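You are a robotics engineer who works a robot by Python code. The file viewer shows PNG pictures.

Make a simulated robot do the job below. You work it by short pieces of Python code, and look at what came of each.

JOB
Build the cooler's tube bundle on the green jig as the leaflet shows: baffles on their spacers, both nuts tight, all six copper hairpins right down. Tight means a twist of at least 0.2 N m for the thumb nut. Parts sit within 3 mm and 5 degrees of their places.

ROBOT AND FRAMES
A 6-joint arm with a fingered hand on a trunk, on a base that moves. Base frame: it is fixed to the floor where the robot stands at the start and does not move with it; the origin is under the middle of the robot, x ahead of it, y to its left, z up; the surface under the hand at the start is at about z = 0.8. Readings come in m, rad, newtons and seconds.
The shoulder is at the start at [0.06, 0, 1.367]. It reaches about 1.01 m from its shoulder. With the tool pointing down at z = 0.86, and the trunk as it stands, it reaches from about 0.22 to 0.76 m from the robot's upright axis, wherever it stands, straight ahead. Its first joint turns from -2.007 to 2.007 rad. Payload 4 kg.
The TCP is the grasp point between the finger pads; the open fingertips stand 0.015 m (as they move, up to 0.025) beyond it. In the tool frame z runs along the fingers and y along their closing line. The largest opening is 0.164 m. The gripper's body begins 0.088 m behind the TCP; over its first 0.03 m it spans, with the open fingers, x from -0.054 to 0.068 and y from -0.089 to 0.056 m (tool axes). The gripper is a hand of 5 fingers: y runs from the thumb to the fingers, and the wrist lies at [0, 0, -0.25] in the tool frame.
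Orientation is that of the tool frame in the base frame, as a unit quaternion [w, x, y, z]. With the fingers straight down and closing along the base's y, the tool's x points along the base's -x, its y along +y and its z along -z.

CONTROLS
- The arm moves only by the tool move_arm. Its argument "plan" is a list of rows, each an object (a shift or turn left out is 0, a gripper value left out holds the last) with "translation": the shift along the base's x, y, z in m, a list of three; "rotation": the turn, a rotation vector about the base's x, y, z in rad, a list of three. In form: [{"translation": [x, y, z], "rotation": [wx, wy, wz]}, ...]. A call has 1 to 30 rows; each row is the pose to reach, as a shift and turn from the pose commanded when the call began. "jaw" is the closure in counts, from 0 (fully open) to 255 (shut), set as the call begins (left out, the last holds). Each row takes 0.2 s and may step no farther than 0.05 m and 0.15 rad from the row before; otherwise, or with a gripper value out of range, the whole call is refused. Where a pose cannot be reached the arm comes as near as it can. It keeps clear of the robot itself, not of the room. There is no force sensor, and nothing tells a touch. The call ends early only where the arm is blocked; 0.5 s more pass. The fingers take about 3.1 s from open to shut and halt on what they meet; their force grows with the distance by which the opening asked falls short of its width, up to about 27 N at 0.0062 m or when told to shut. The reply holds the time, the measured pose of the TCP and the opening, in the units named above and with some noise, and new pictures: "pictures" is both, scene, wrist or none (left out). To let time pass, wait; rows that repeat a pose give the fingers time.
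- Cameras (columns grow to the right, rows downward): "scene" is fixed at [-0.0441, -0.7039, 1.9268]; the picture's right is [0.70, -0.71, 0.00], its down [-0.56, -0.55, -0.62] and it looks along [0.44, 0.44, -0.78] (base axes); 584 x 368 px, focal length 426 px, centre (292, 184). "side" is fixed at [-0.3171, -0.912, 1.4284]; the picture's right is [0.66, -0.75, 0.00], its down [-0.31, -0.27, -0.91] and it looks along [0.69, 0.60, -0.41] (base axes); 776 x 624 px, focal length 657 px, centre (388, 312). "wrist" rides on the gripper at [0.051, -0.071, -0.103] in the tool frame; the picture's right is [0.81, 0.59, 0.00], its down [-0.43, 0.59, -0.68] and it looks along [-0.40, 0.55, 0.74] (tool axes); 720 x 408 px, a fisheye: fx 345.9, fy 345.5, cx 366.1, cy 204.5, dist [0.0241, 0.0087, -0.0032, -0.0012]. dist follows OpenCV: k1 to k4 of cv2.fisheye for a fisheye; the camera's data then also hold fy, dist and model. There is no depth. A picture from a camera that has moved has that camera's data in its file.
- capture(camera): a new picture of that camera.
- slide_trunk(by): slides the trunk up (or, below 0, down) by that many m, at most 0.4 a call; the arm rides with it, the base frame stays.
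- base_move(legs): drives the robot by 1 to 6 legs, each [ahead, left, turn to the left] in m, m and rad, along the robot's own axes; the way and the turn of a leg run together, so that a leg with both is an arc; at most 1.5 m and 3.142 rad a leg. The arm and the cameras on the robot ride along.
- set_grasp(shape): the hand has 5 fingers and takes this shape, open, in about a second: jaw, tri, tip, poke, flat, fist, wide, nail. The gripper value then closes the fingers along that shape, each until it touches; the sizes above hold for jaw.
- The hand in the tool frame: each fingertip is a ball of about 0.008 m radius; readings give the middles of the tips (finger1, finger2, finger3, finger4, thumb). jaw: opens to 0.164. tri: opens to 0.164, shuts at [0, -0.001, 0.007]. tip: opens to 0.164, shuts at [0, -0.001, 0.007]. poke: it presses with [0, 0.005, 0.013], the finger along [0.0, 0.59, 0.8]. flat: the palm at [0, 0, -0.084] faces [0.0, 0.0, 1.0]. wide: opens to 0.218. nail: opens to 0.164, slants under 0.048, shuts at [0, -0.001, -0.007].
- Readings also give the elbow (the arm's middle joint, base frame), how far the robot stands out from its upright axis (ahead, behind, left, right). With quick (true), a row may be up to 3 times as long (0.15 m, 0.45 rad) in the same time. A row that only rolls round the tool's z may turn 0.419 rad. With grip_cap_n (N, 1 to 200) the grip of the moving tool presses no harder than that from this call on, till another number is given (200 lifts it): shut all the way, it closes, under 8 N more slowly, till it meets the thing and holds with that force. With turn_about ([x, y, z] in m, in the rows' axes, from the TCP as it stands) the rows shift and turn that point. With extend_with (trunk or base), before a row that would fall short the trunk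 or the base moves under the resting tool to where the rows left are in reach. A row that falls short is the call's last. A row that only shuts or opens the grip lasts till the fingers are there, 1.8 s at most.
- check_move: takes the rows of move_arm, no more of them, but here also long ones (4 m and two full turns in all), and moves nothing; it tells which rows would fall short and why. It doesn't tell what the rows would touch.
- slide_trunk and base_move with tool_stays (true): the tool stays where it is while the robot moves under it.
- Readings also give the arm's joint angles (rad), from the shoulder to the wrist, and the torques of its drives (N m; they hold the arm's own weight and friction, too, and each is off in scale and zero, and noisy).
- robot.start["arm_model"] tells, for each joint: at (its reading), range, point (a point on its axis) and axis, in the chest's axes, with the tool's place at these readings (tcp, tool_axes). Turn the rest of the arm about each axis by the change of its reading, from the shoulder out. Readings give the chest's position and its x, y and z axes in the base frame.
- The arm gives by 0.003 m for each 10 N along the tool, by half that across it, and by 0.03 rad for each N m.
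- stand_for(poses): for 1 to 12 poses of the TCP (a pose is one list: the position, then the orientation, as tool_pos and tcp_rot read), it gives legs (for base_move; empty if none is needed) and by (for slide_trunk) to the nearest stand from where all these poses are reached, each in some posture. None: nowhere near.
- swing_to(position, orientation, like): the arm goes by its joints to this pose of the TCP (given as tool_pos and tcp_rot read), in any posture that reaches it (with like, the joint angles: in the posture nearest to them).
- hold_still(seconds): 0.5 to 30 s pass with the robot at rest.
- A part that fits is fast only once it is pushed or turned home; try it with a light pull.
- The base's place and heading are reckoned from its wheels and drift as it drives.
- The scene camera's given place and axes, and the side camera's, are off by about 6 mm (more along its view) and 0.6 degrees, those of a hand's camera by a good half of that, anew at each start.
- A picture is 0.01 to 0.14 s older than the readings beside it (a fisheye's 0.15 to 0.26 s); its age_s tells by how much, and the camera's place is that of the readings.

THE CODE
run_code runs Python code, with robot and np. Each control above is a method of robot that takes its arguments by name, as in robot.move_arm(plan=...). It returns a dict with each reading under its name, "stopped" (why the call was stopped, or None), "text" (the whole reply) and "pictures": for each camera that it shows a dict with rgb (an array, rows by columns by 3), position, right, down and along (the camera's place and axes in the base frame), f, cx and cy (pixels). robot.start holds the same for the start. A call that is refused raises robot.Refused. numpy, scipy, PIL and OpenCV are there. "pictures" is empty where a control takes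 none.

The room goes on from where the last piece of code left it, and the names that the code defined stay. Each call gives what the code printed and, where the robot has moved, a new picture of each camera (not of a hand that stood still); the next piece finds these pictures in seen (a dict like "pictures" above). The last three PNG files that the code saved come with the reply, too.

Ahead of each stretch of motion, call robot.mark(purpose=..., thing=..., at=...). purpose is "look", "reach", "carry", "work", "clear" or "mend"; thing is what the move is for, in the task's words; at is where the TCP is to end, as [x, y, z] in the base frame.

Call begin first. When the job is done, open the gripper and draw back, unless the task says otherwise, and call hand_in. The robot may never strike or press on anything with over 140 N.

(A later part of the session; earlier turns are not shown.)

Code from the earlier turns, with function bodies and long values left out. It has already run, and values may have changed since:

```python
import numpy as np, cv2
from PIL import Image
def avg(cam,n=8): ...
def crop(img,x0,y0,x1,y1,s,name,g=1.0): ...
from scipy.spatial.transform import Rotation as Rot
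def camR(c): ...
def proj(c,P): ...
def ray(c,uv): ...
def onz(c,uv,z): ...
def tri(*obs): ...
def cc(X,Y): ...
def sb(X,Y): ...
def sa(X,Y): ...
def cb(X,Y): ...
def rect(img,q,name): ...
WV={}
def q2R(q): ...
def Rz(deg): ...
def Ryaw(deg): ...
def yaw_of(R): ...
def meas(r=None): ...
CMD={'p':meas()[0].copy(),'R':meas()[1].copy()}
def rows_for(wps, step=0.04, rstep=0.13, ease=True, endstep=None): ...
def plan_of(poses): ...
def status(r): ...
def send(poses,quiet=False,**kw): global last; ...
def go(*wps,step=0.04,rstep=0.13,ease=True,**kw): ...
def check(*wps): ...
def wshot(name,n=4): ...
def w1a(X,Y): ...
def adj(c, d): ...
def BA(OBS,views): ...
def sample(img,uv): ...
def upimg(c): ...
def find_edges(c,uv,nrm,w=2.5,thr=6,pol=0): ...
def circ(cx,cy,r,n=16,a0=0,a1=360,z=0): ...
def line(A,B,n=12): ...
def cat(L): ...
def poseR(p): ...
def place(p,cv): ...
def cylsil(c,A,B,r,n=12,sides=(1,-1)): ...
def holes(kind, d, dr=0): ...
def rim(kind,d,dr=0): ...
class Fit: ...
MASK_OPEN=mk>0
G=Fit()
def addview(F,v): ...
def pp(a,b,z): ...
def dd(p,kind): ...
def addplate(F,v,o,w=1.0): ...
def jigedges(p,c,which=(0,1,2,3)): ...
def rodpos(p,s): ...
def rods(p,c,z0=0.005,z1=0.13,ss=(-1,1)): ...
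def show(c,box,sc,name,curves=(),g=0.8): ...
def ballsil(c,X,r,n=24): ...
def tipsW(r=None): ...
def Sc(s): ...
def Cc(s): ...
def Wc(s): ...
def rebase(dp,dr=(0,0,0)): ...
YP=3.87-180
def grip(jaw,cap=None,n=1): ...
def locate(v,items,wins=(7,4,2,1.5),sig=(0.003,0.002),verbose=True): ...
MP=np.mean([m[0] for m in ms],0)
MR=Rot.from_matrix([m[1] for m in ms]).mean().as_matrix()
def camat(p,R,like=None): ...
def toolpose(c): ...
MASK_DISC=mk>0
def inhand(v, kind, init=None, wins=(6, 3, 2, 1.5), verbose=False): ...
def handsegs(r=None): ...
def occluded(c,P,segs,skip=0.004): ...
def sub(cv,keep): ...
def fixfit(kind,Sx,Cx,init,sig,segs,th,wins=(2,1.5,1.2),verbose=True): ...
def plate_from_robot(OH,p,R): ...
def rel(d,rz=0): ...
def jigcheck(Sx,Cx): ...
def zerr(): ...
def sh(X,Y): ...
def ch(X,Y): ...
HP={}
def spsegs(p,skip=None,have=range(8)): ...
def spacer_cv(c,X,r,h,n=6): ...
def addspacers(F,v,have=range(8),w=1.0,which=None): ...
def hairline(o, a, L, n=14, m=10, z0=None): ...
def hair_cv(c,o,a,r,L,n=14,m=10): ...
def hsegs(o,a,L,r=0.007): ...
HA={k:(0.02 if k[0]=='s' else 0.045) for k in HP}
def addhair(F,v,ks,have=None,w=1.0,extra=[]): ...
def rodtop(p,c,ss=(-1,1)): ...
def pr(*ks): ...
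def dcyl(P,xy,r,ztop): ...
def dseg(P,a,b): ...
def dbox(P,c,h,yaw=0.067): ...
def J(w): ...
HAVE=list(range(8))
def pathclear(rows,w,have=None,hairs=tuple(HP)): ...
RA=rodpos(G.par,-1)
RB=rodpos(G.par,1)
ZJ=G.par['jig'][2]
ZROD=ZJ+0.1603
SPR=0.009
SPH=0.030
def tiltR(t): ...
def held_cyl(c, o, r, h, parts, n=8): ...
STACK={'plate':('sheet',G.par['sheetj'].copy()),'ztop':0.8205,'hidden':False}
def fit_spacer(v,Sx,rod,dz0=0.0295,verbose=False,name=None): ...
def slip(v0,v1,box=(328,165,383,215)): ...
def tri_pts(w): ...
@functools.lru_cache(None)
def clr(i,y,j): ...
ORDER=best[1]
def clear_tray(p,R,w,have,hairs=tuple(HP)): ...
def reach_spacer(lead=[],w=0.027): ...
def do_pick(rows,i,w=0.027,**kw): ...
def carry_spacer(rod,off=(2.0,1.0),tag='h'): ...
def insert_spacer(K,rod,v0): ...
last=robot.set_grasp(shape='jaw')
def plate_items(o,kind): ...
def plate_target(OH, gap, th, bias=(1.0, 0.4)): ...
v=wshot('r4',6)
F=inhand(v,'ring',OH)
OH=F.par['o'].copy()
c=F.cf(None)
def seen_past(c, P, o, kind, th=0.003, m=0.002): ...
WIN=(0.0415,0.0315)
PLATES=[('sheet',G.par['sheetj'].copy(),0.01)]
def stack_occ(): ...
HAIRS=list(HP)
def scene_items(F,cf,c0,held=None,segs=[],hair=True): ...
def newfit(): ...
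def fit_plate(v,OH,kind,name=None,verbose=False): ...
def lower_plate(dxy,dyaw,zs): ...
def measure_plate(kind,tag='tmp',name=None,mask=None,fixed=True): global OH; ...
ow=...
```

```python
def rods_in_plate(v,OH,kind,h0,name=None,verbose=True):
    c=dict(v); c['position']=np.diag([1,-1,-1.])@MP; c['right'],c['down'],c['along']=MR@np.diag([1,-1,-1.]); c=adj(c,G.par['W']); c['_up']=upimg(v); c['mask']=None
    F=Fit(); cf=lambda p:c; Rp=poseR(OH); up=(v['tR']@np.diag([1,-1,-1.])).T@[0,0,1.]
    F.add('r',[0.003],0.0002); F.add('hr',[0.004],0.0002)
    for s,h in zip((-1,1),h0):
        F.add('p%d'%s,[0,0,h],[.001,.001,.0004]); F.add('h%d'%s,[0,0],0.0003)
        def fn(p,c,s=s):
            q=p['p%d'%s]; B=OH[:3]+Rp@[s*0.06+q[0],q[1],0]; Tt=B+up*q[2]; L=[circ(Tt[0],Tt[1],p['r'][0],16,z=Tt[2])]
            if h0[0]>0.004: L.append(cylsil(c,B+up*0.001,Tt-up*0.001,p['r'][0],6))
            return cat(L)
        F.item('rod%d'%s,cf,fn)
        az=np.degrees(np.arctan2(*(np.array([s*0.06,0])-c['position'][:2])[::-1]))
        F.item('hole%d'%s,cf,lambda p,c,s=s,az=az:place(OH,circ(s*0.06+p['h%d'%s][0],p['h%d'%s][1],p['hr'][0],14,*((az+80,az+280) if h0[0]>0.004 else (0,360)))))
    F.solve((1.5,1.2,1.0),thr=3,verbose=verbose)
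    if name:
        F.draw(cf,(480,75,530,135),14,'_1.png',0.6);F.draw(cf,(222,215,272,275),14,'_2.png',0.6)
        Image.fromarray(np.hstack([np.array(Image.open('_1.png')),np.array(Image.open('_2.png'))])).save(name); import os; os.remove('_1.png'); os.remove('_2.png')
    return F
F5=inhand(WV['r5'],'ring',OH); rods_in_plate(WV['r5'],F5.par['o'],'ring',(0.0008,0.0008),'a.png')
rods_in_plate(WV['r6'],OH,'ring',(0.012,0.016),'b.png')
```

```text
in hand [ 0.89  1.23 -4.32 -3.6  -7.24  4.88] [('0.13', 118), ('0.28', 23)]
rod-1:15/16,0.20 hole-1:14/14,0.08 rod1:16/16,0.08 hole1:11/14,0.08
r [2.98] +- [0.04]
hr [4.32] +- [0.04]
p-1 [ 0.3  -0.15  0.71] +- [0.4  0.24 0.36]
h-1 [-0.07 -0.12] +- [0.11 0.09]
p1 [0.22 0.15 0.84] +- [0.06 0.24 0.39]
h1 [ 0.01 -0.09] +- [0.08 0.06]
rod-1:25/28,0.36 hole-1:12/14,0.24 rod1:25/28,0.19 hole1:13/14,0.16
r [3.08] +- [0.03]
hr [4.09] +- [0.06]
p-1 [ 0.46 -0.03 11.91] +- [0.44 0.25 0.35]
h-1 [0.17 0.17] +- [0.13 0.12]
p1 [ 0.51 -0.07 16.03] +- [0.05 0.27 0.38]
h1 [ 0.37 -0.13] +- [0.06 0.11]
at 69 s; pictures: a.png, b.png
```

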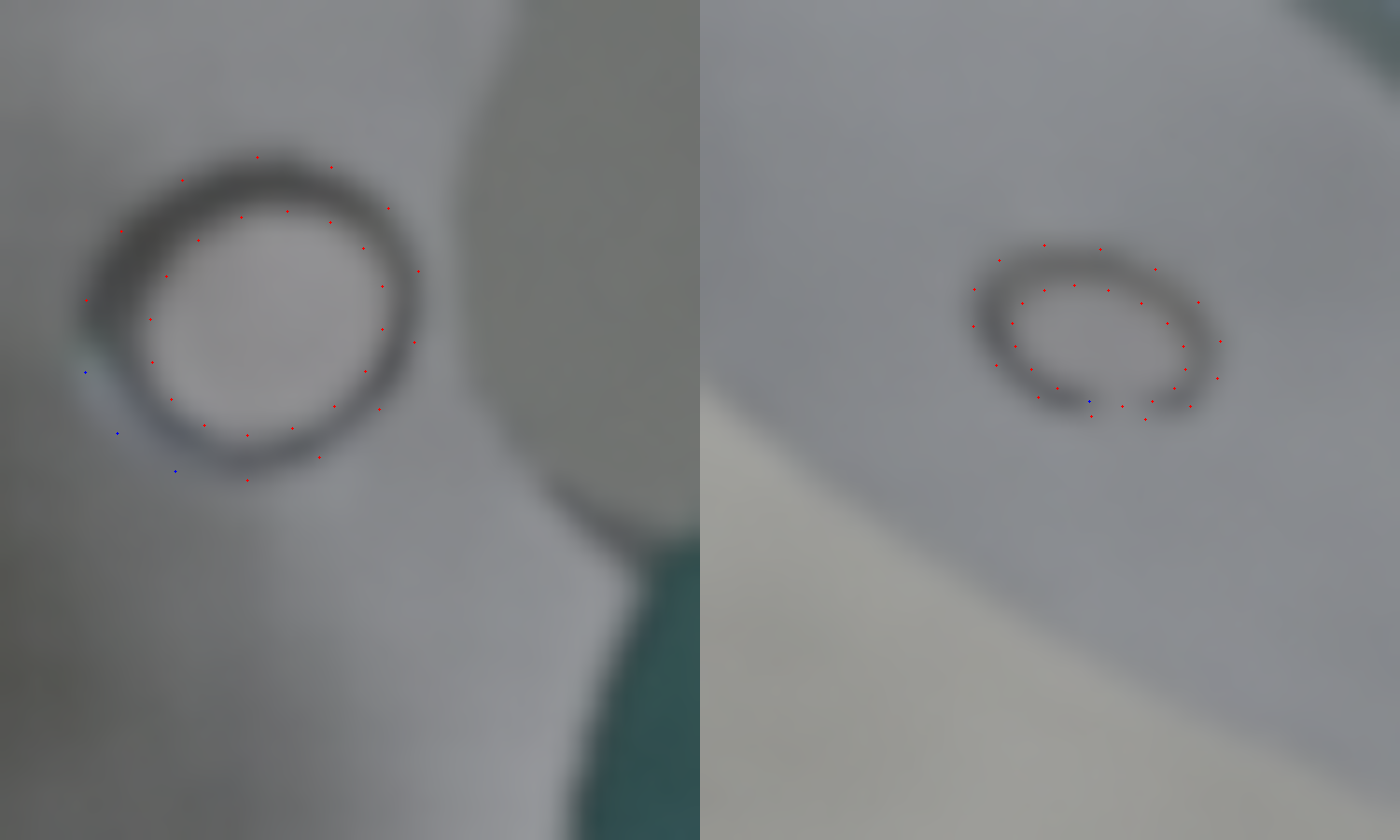

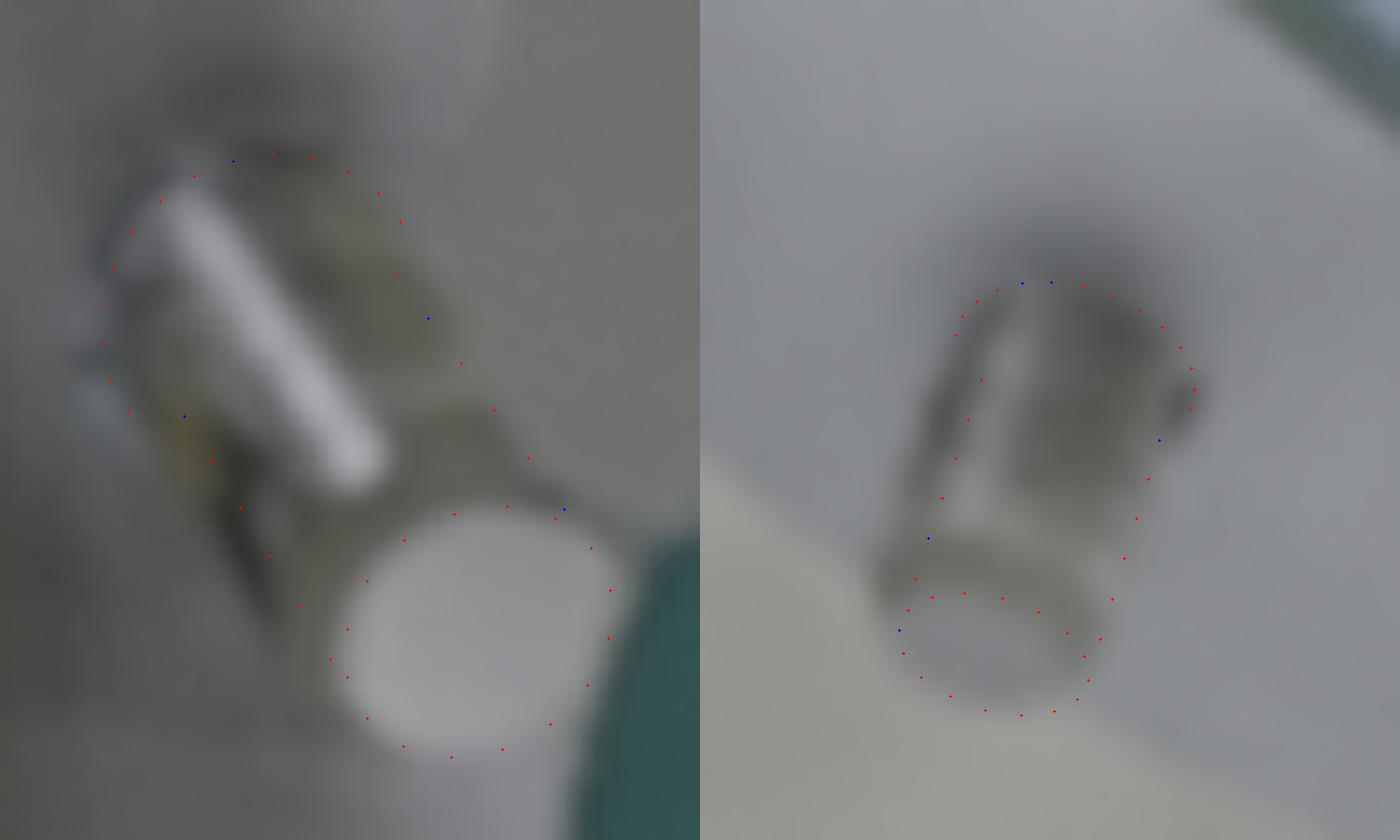

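```python
robot.mark(purpose='work',thing='ring baffle',at=[0.376,-0.08,0.955])
def about(P,deg,d):
    q=np.r_[P[:2],CMD['p'][2]]; return (q+Rz(deg)@(CMD['p']-q)+np.array(d)*1e-3,Rz(deg)@CMD['R'])
send([about(RB,-0.1,(0,0.1,2.4)),about(RB,-0.3,(0,0.2,2.4)),about(RB,-0.45,(0,0.2,2.2))])
ow,of=measure_plate('ring','r7',fixed=False)
```

```text
t 69.3 pos [ 0.3761 -0.0818  0.9603] yaw -176.10 err mm [ 1.5 -1.1  3.1] rot mrad [ 1.5 16.1  2. ] w 0.1541 tq [0.01, -12.73, -0.25, -4.15, 0.12, -0.88, 0.05] 
in hand [  0.9    1.48  -3.47  -3.91 -10.28  19.71] [('0.18', 114), ('0.37', 21)]
wrist: plate-jig [ -0.2   -0.02 146.42   1.77] tilt [-11.1  33.5] sd [1.4  0.98 0.6  0.27 0.45 0.31] tool-CMD [ 1.37 -0.3   2.57]
at 69 s; pictures: scene, wrist, side
```

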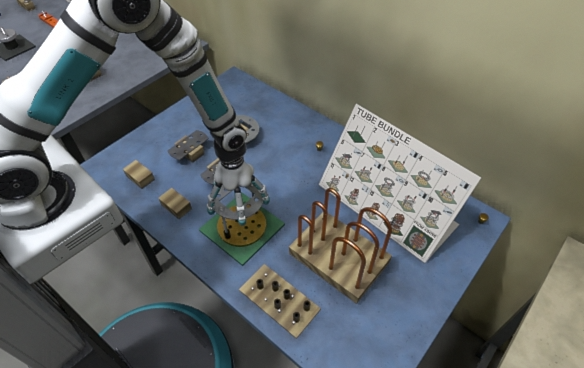

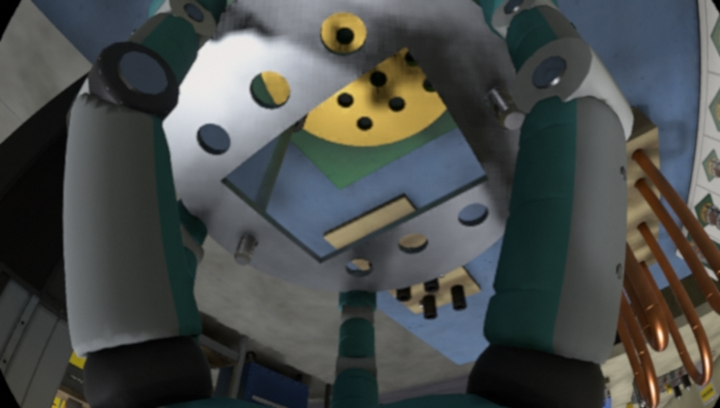

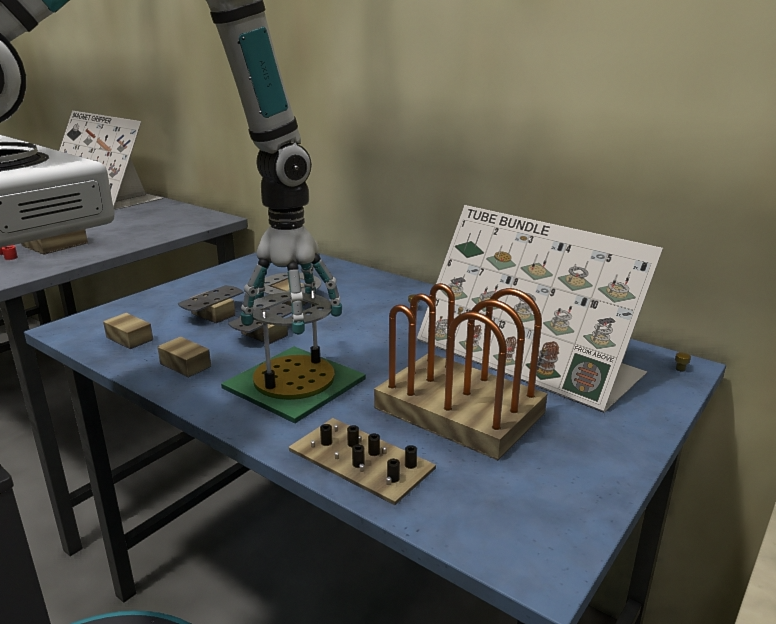

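```python
ay=np.array([-np.sin(0.067),np.cos(0.067),0])
def relr(d,rv): return (CMD['p']+np.array(d)*1e-3,Rot.from_rotvec(np.array(rv)*1e-3).as_matrix()@CMD['R'])
send([relr((0,0,1.0),ay*10),relr((0,0,1.8),ay*18),relr((0,0,2.4),ay*24),relr((0,0,2.7),ay*26),relr((0,0,2.7),ay*26)])
ow,of=measure_plate('ring','r8',fixed=True)
```

```text
t 70.6 pos [ 0.3744 -0.0811  0.9593] yaw -176.21 err mm [-0.2 -0.4 -0.6] rot mrad [ 2.9  0.1 -0. ] w 0.1543 tq [-0.52, -15.34, -0.14, -4.78, 0.02, 0.16, -0.12] 
in hand [ 1.06  1.47 -4.24 -0.53 -8.27  7.92] [('0.16', 109), ('0.39', 24)]
wrist: plate-jig [  0.01   0.64 145.41  -2.65] tilt [-8.3 30.8] sd [1.38 0.95 0.58 0.27 0.45 0.31] tool-CMD [ 1.45  0.35 -0.37]
fixed: plate-jig [  1.47   1.98 144.74  -1.02]
at 71 s; pictures: scene, wrist, side
```

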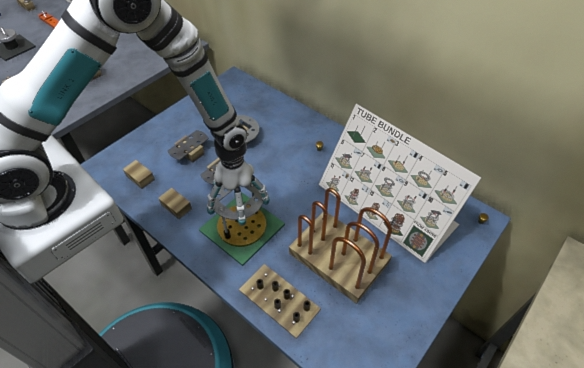

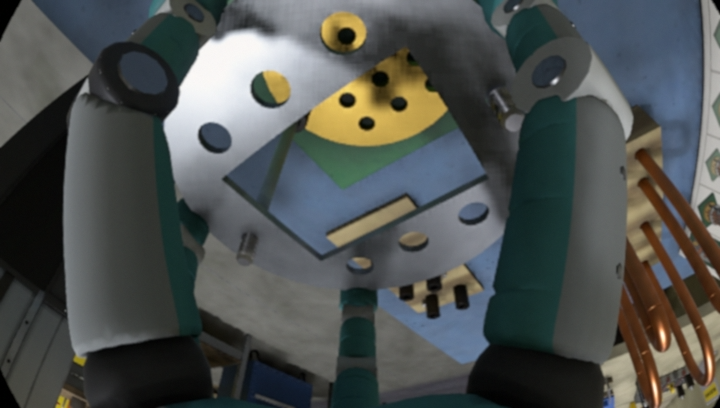

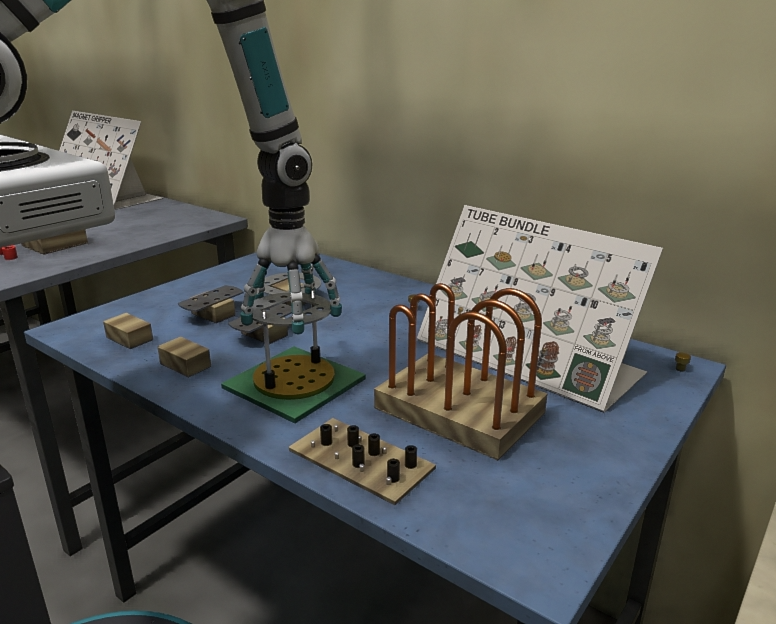

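```python
robot.mark(purpose='carry',thing='ring baffle',at=[0.376,-0.08,0.858])
send([relr((0,0,-1.5),-ay*12),relr((0,0,-4),-ay*26),relr((0,0,-7),-ay*28)])
ow,of=measure_plate('ring','r9',fixed=False)
if zerr()<2.0 and abs(ow[5])<0.015:
    go(rel((0.3,0,-45)),step=0.018)
    ow,of=measure_plate('ring','r10',fixed=False)
```

```text
t 71.7 pos [ 0.3747 -0.0814  0.9524] yaw -176.10 err mm [ 0.1 -0.7 -0.5] rot mrad [-0. -2.  2.] w 0.1543 tq [0.39, -15.04, -0.11, -4.96, 0.02, 0.17, 0.0] 
in hand [  1.08   1.55  -4.22   0.76 -14.75   7.68] [('0.16', 112), ('0.33', 25)]
wrist: plate-jig [ -0.24   0.68 139.68  -0.28] tilt [-16.5   2. ] sd [1.28 0.95 0.59 0.26 0.41 0.27] tool-CMD [1.07 0.32 0.87]
t 72.9 pos [ 0.3751 -0.081   0.9091] yaw -176.10 err mm [ 0.2 -0.3  1.2] rot mrad [ 0.1 -4.   2. ] w 0.1544 tq [-0.35, -14.28, -0.21, -2.52, 0.07, 0.76, -0.02] 
in hand [  1.13   1.51  -4.31  -0.9  -16.55   9.45] [('0.13', 100), ('0.27', 28)]
wrist: plate-jig [-0.09  0.61 94.7  -1.44] tilt [-17.2   5.2] sd [1.11 0.51 0.49 0.11 0.29 0.19] tool-CMD [0.87 0.29 0.98]
at 73 s; pictures: scene, wrist, side
```

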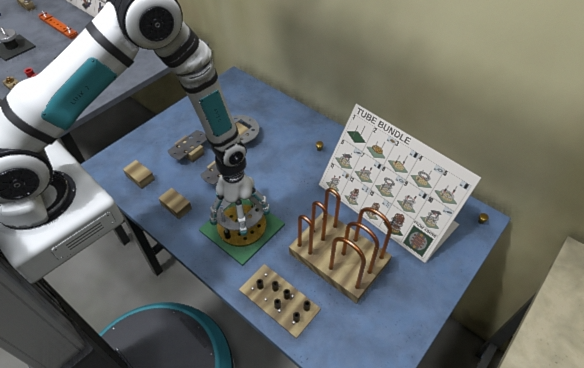

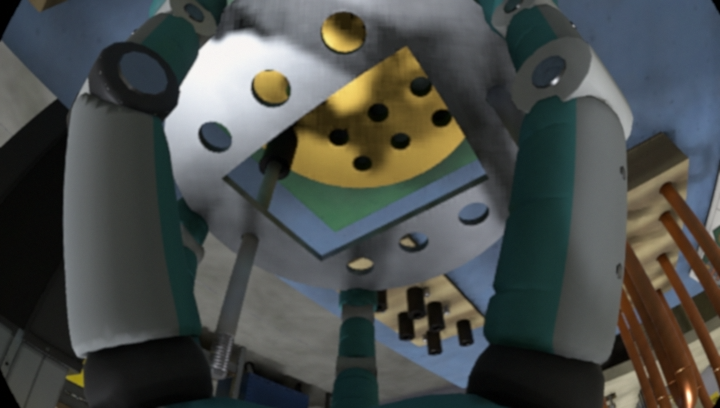

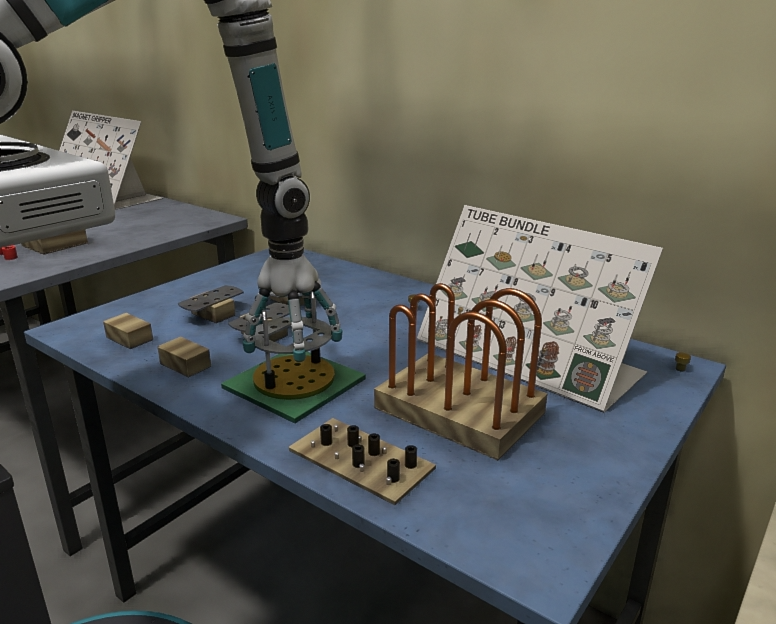

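```python
go((rel((0.8,0.1,-15))[0],CMD['R'],0.015),(rel((0.9,0.1,-43))[0],CMD['R'],0.016),(rel((0.9,0.1,-50.5))[0],CMD['R'],0.006))
ow,of=measure_plate('ring','r11',fixed=False)
if zerr()<3 and ow[2]-ZJ<0.0465:
    robot.mark(purpose='clear',thing='ring baffle',at=[0.376,-0.08,1.0])
    grip(0)
    p0=CMD['p'].copy()
    go((np.r_[p0[:2],1.003],Ryaw(YP)),step=0.04)
    v=wshot('r12'); v['mask']=MASK_OPEN
    Sx=avg('side',6);Cx=avg('scene',6); crop(Sx['rgbf'],220,280,380,420,6,'a.png',0.7)
```

```text
t 74.5 pos [ 0.3763 -0.0806  0.8578] yaw -175.99 err mm [0.5 0.  0.4] rot mrad [-0.1 -0.   4. ] w 0.1544 tq [-1.95, -15.1, -0.2, -2.76, 0.29, 0.13, 0.11] 
in hand [  0.95   1.16  -4.18  -3.59 -21.88   9.52] [('0.12', 111), ('0.38', 25)]
wrist: plate-jig [ 0.63  0.63 45.06 -1.71] tilt [-22.5   1.3] sd [0.93 0.69 0.52 0.12 0.18 0.12] tool-CMD [0.84 0.56 1.71]
t 75.8 pos [ 0.3749 -0.08    0.8566] yaw -176.10 err mm [-0.9  0.6 -0.8] rot mrad [-0.1 -0.   2. ] w 0.1638 tq [-0.24, -15.04, -0.73, -3.04, 0.11, 0.17, -0.09] 
tips [[0.0787, -0.0276, 0.0101], [0.0492, 0.0651, 0.0093], [-0.0482, 0.0656, 0.0106], [-0.079, -0.0257, 0.0093], [-0.0001, -0.0866, 0.0085]] radii [0.0834 0.0816 0.0814 0.0831 0.0866]
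t 77.3 pos [ 0.3745 -0.0788  1.0036] yaw -176.10 err mm [-1.3  1.8  0.6] rot mrad [ 0.1 -2.   0.5] w 0.164 tq [-0.3, -12.78, -0.89, -5.73, -0.08, 0.18, -0.04]
at 77 s; pictures: scene, wrist, side, a.png
```

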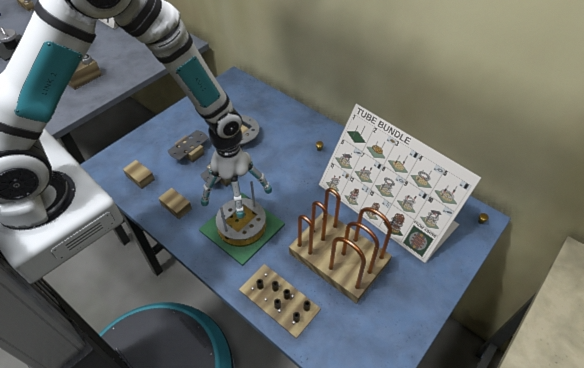

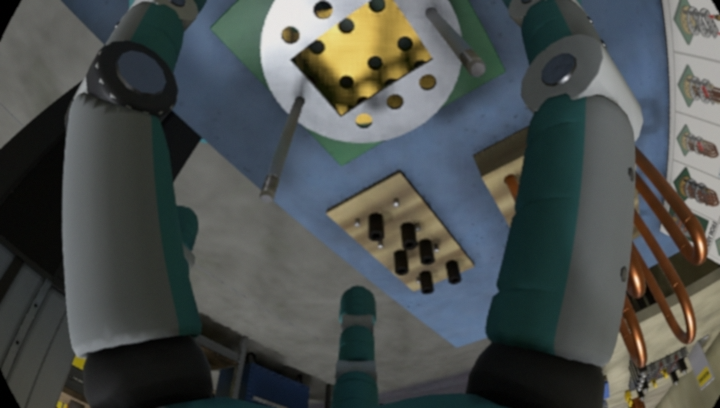

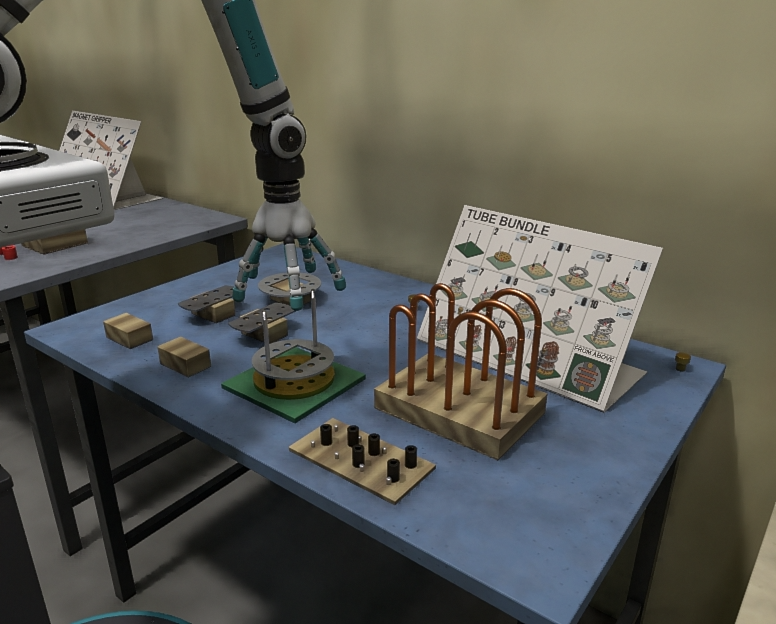

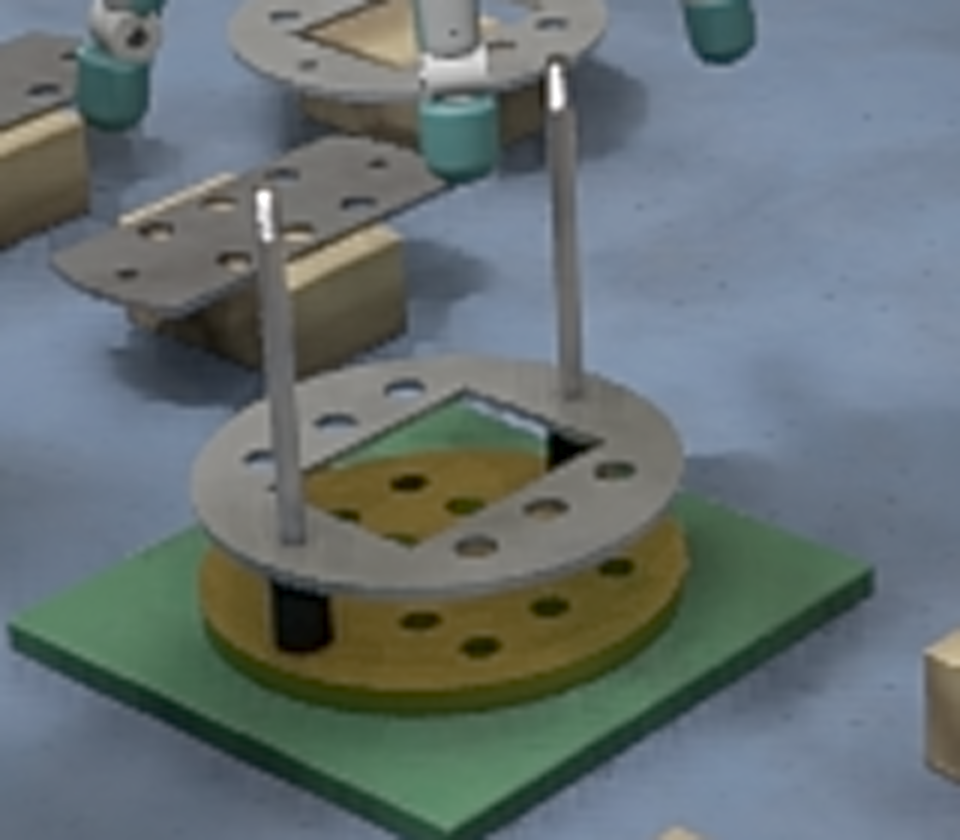

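```python
def fit_rest(v,kind,z,Sx,Cx):
    F=newfit(); upimg(v); cf=lambda p:adj(adj(v,p['n']),p['W']); o0=np.r_[G.par['jig'][:2]+[0.0001,0.0005],z,0.0665,0,0]
    c0=cf(F.par); scene_items(F,cf,c0,(kind,o0,0.003)); F.add('o',o0,[.001,.001,.002,.01,.02,.003]); d=dd(G.par,kind); n=len(holes(kind,d)[0])
    occ=[(np.r_[X[:2],z],np.r_[X[:2],ZROD],0.005) for X in (RA,RB)]
    for nm,fn in (('oh',lambda p,c:place(p['o'],sub(holes(kind,d,p['dr'][0]),np.arange(n)>=24))),('or',lambda p,c:place(p['o'],rim(kind,d,p['dr'][0])))):
        keep=~occluded(c0,fn(F.par,c0)[0],occ); F.item(nm,cf,lambda p,c,fn=fn,keep=keep:sub(fn(p,c),keep))
    F.item('rt',cf,rodtop)
    F.solve((5,3,2,1.5),free=['n','dr','o'],verbose=False); print('wrist rest',np.round(np.r_[F.par['o'][:4]-G.par['jig'],F.par['o'][4:]]*1e3,2),np.round(F.sd['o']*1e3,2))
    K=fixfit(kind,Sx,Cx,F.par['o'],[.002,.002,.002,.01,.01,.01],handsegs(),0.003,verbose=False); print('fixed rest',np.round(np.r_[K.par['o'][:4]-G.par['jig'],K.par['o'][4:]]*1e3,2))
    return F.par['o'].copy()
o=fit_rest(WV['r12'],'ring',0.8537,Sx,Cx)
PLATES.append(('ring',o,0.003)); STACK['ztop']=o[2]
RA0,RB0=RA.copy(),RB.copy()
RA=RA0+[0.0001,0.0005,0]; RB=RB0+[0.0,0.0004,0]
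import inspect
def fit_spacer(v,Sx,rod,dz0=0.0295,verbose=False,name=None):
    F=newfit(); upimg(v); upimg(Sx); F.add('rs',[0.0093,0.0046,0.0088],0.0002)
    cf=lambda p:adj(adj(v,p['n']),p['W']); cS=Sc(Sx); cfs=lambda p:cS
    tp,tR=toolpose(v)
    scene_items(F,cf,cf(F.par),segs=[(tp-[0,0,0.025],tp-[0,0,0.003],0.011)]); F.solve((6,3,2),free=['n','dr'],verbose=False)
    tp,tR=toolpose(adj(v,F.par['n']))
    F.add('o',np.r_[tp-[0,0,dz0],0,0],[.01,.01,.01,.1,.1])
    def prior(p):
        tp,tR=toolpose(adj(v,p['n'])); X=p['o'][:3]+tiltR(p['o'][3:])@[0,0,dz0-0.007]
        return np.r_[(tR.T@(X-tp)-[0,0,0.007])/[.0012,.0012,.0012],(tp-v['tp'])/0.0012]
    F.extra=[prior]
    F.item('st',cf,lambda p,c:held_cyl(c,p['o'],p['rs'][0],SPH,'t',10)); F.item('sb',cf,lambda p,c:held_cyl(c,p['o'],p['rs'][0],SPH,'sb',10))
    F.item('bore',cf,lambda p,c:held_cyl(c,p['o'],p['rs'][1],SPH,'t',10))
    tips=tipsW(); segs=[(t,t+[0,0,0.001],0.0095) for t in tips]+[handsegs()[i] for i in (0,1,6,7)]
    fn=lambda p,c:held_cyl(c,p['o'],p['rs'][2],SPH,'sbf',10); keep=~occluded(cS,fn(F.par,cS)[0],segs,skip=0.012)
    F.item('S',cfs,lambda p,c:sub(fn(p,c),keep))
    F.solve((6,4,3,2,1.5),thr=2.5,free=['n','dr','o','rs'],verbose=verbose)
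    tp,tR=toolpose(adj(v,F.par['n'])); o=F.par['o']; F.tp=tp
    F.q=[(it[0],len(r),round(float(np.median(np.abs(r))),2)) for it,r in zip(F.items,F.res(F.par)) if it[0] in('st','sb','bore','S') and len(r)]
    print('spacer bottom-rod',np.round((o[:3]-[rod[0],rod[1],ZROD])*1e3,2),'+-',np.round(F.sd['o']*1e3,2),'tilt',np.round(o[3:]*1e3),'tool-CMD',np.round((tp-CMD['p'])*1e3,2),F.q)
    if name:
        F.draw(cf,(300,60,420,230),6,'_1.png',0.5); u=proj(cS,o[:3]).astype(int); F.draw(cfs,(u[0]-15,u[1]-26,u[0]+15,u[1]+25),20,'_2.png',0.5)
        Image.fromarray(np.hstack([np.array(Image.open('_1.png')),np.array(Image.open('_2.png'))])).save(name)
        import os; os.remove('_1.png'); os.remove('_2.png')
    return F
def first_spacer():
    global last
    i,y=ORDER[0]; robot.mark(purpose='reach',thing='spacer',at=[*map(float,G.par['sp%d'%i]),0.8355])
    last=robot.set_grasp(shape='tri')
    X=G.par['sp%d'%i]-[0.0008,0.0006]; y0=yaw_of(CMD['R']); z0=CMD['p'][2]
    rows=rows_for([((0.325,-0.19,max(z0,1.0)),Ryaw(y0+(y-y0)*0.45)),((X[0]+0.004,X[1]+0.02,0.92),Ryaw(y0+(y-y0)*0.93)),((X[0],X[1],0.87),Ryaw(y)),((X[0],X[1],0.8355),Ryaw(y),0.018)],step=0.034,rstep=0.13)
    while len(rows)<17: rows.insert(0,(CMD['p'].copy(),CMD['R'].copy()))
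    ws=[max(0.027,0.164-0.0100*k) for k in range(40)]
    do_pick(rows,i,ws,jaw=J(0.027),grip_cap_n=200)
first_spacer()
K=carry_spacer(RB,off=(1.5,0.6),tag='h3')
```

```text
wrist rest [ 0.47  0.04 44.75 -2.63  2.19 -0.53] [0.08 0.1  0.25 1.49 3.82 2.22]
fixed rest [ 0.57  0.21 44.76  0.62  0.36  3.04]
least clearance 7.7 mm sp6 row 16 of 17
t 82.6 pos [ 0.2811 -0.4068  0.8356] yaw -85.87 err mm [ 1.1 -0.4  0.1] rot mrad [4.2 1.6 2.3] w 0.0269 tq [-0.32, -17.5, -0.54, -5.2, -0.07, 0.04, 0.04] 
t 83.7 pos [ 0.2811 -0.4066  0.8353] yaw -85.95 err mm [ 1.1 -0.2 -0.2] rot mrad [7.  1.7 0.9] w 0.0131 tq [0.17, -17.96, -0.75, -6.06, -0.13, 0.13, -0.02] 
tips [[0.1114, -0.0356, -0.009], [0.0091, 0.0126, 0.0068], [-0.0091, 0.0119, 0.007], [-0.1101, -0.0355, -0.0088], [0.0001, -0.0151, 0.0062]] radii [0.117  0.0155 0.015  0.1157 0.0151]
least clearance 10.8 mm sp6 row 0 of 16
t 88.1 pos [ 0.4358 -0.0746  1.0064] yaw -85.87 err mm [0.3 1.  0.4] rot mrad [5.6 3.  2.3] w 0.0134 tq [0.33, -15.21, -0.46, -6.71, -0.03, 0.11, -0.11] 
spacer bottom-rod [0.32 1.06 7.48] +- [0.21 0.17 0.26 4.56 6.07] tilt [-24.  -9.] tool-CMD [1.27 0.86 0.41] [('st', 17, 0.4), ('sb', 19, 0.17), ('bore', 17, 0.2), ('S', 31, 0.27)]
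at 88 s; pictures: scene, wrist, side, a.png
```

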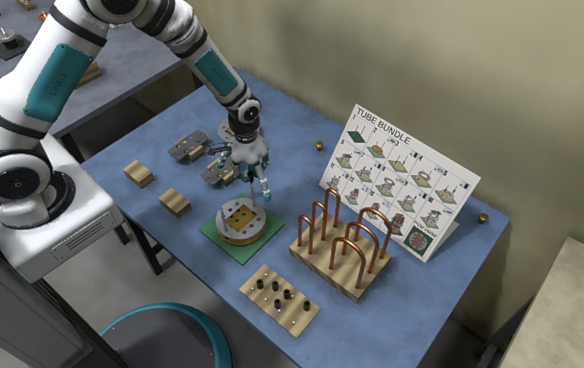

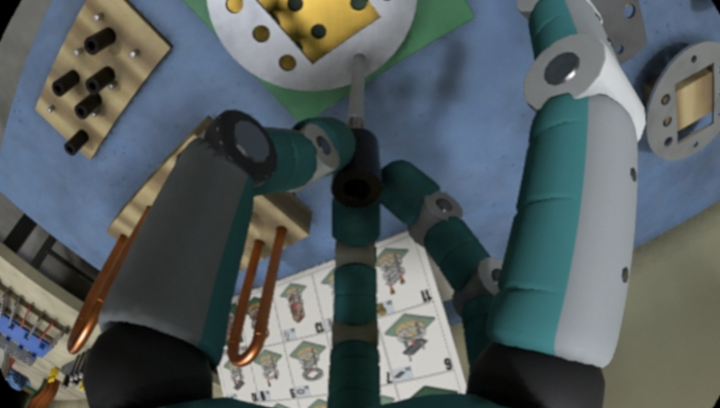

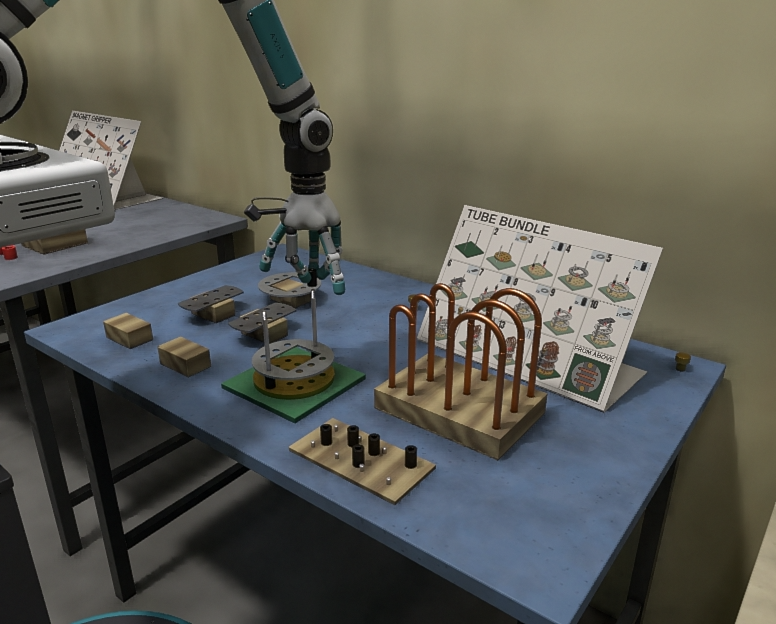

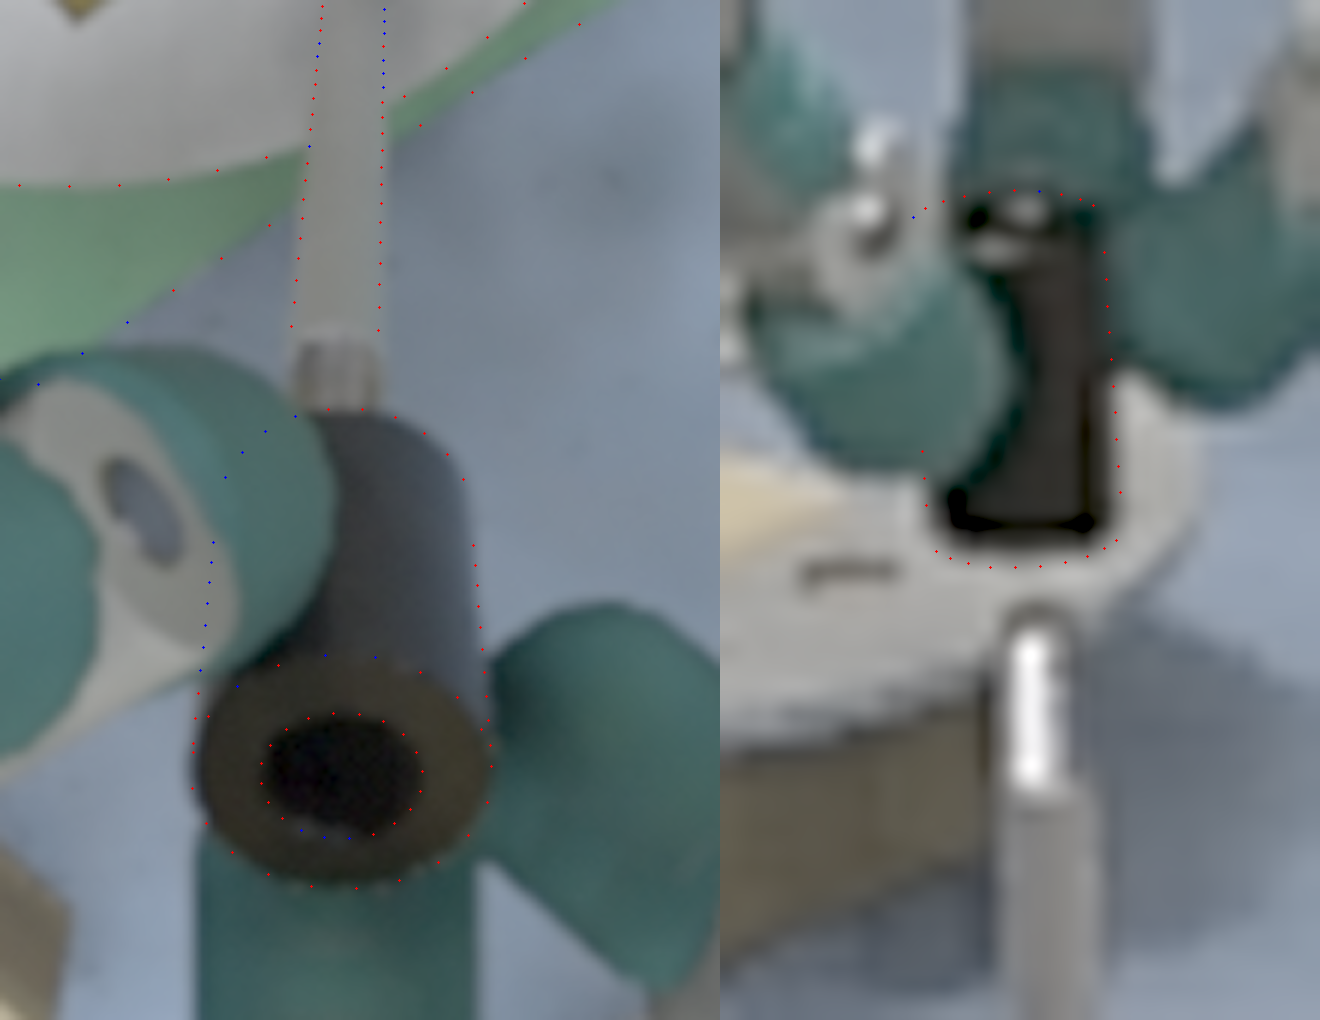

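```python
TH=0.004; PLATES[1]=('ring',PLATES[1][1],TH)
def insert_spacer(K,rod,v0):
    o=K.par['o']; b=(o[:2]-rod[:2])*1e3; gp=((o[:3]+tiltR(o[3:])@[0,0,0.023])[:2]-rod[:2])*1e3; gap=(o[2]-ZROD)*1e3
    assert np.hypot(*b)<5 and np.hypot(*(gp-b))<3 and 4<gap<12
    e=-(b*0.85+gp*0.15); m=-(b*0.5+gp*0.5); f=-gp
    zfin=STACK['ztop']+(K.tp[2]-o[2])+0.0015-(K.tp[2]-CMD['p'][2]); zfin=max(zfin,0.8905)
    dmax=(CMD['p'][2]-zfin)*1e3; pf=rel((*f,0))[0]
    send([rel((*e,-min(3,gap-2))),rel((*e,-gap+1)),rel((*e,-gap-6)),rel((*e,-gap-13)),rel((*e,-gap-18)),rel((*m,-min(dmax,gap+22)))])
    v=wshot('tmp',3); s=slip(v0,v)
    assert s<5 and zerr()<2.5
    if CMD['p'][2]>zfin+0.0005: go((np.r_[pf[:2],CMD['p'][2]-0.008],CMD['R'],0.012),(np.r_[pf[:2],zfin],CMD['R']),step=0.025 if CMD['p'][2]-zfin>0.04 else 0.012)
    assert zerr()<2.5
    robot.mark(purpose='clear',thing='spacer',at=[rod[0],rod[1],1.0])
    grip(J(0.027),cap=8)
    Sx=avg('side',3); crop(Sx['rgbf'],220,260,380,410,6,'b.png',0.6)
insert_spacer(K,RB,WV['h3'])
p0=CMD['p'].copy(); R=CMD['R']
rows,i=reach_spacer([(np.r_[p0[:2],0.996],R),((p0[0]-0.03,p0[1]-0.035,1.004),R)])
do_pick(rows,i)
K=carry_spacer(RA,off=(0.8,0.4),tag='h4')
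```

```text
t 89.6 pos [ 0.4354 -0.0769  0.9763] yaw -85.87 err mm [ 0.2  0.1 -0.2] rot mrad [5.6 3.  2.3] w 0.0135 tq [0.44, -15.33, -0.98, -6.21, -0.05, 0.07, 0.01] 
slip px 1 0 score 0.94
t 91.0 pos [ 0.4356 -0.0775  0.8895] yaw -85.87 err mm [ 0.3 -0.3 -1. ] rot mrad [4.2 1.6 2.3] w 0.0134 tq [1.79, -16.75, -0.2, -4.17, -0.19, 0.25, -0.02] 
t 92.5 pos [ 0.4356 -0.0786  0.8909] yaw -85.87 err mm [ 0.3 -1.4  0.4] rot mrad [4.2 1.6 2.3] w 0.0271 tq [-0.13, -16.05, -0.34, -5.35, -0.07, 0.13, -0.05] 
tips [[0.1115, -0.0365, -0.0087], [0.013, 0.0179, 0.0076], [-0.0115, 0.0176, 0.0047], [-0.1107, -0.0352, -0.0096], [0.0003, -0.0207, 0.0072]] radii [0.1173 0.0221 0.021  0.1162 0.0207]
least clearance 5.1 mm rod row 0 of 14
t 96.4 pos [ 0.3043 -0.3013  0.8357] yaw -85.87 err mm [1.  1.3 0.2] rot mrad [4.2 1.6 2.3] w 0.0271 tq [-0.11, -16.8, -0.11, -3.95, -0.05, 0.0, -0.03] 
t 97.9 pos [ 0.304  -0.3012  0.8359] yaw -85.87 err mm [0.7 1.4 0.4] rot mrad [4.1 4.4 2.3] w 0.0135 tq [-0.66, -16.57, -0.76, -5.12, 0.09, -0.22, -0.12] 
tips [[0.1029, -0.0341, -0.0037], [0.0084, 0.0116, 0.0074], [-0.009, 0.0121, 0.0062], [-0.1053, -0.0341, -0.0042], [0.0001, -0.0138, 0.0061]] radii [0.1084 0.0143 0.0151 0.1107 0.0138]
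least clearance 12.4 mm sp4 row 0 of 13
t 101.0 pos [ 0.3158 -0.0814  1.0058] yaw -85.87 err mm [-0.4  2.  -0.2] rot mrad [1.4 1.5 2.3] w 0.0136 tq [0.24, -11.49, -0.43, -4.81, 0.07, 0.12, -0.03] 
spacer bottom-rod [-0.04  0.25  6.72] +- [0.21 0.16 0.22 4.69 7.28] tilt [-39.  -8.] tool-CMD [ 0.34  0.62 -0.49] [('st', 18, 0.29), ('sb', 17, 0.19), ('bore', 18, 0.42), ('S', 32, 0.16)]
at 101 s; pictures: scene, wrist, side, b.png, a.png
```

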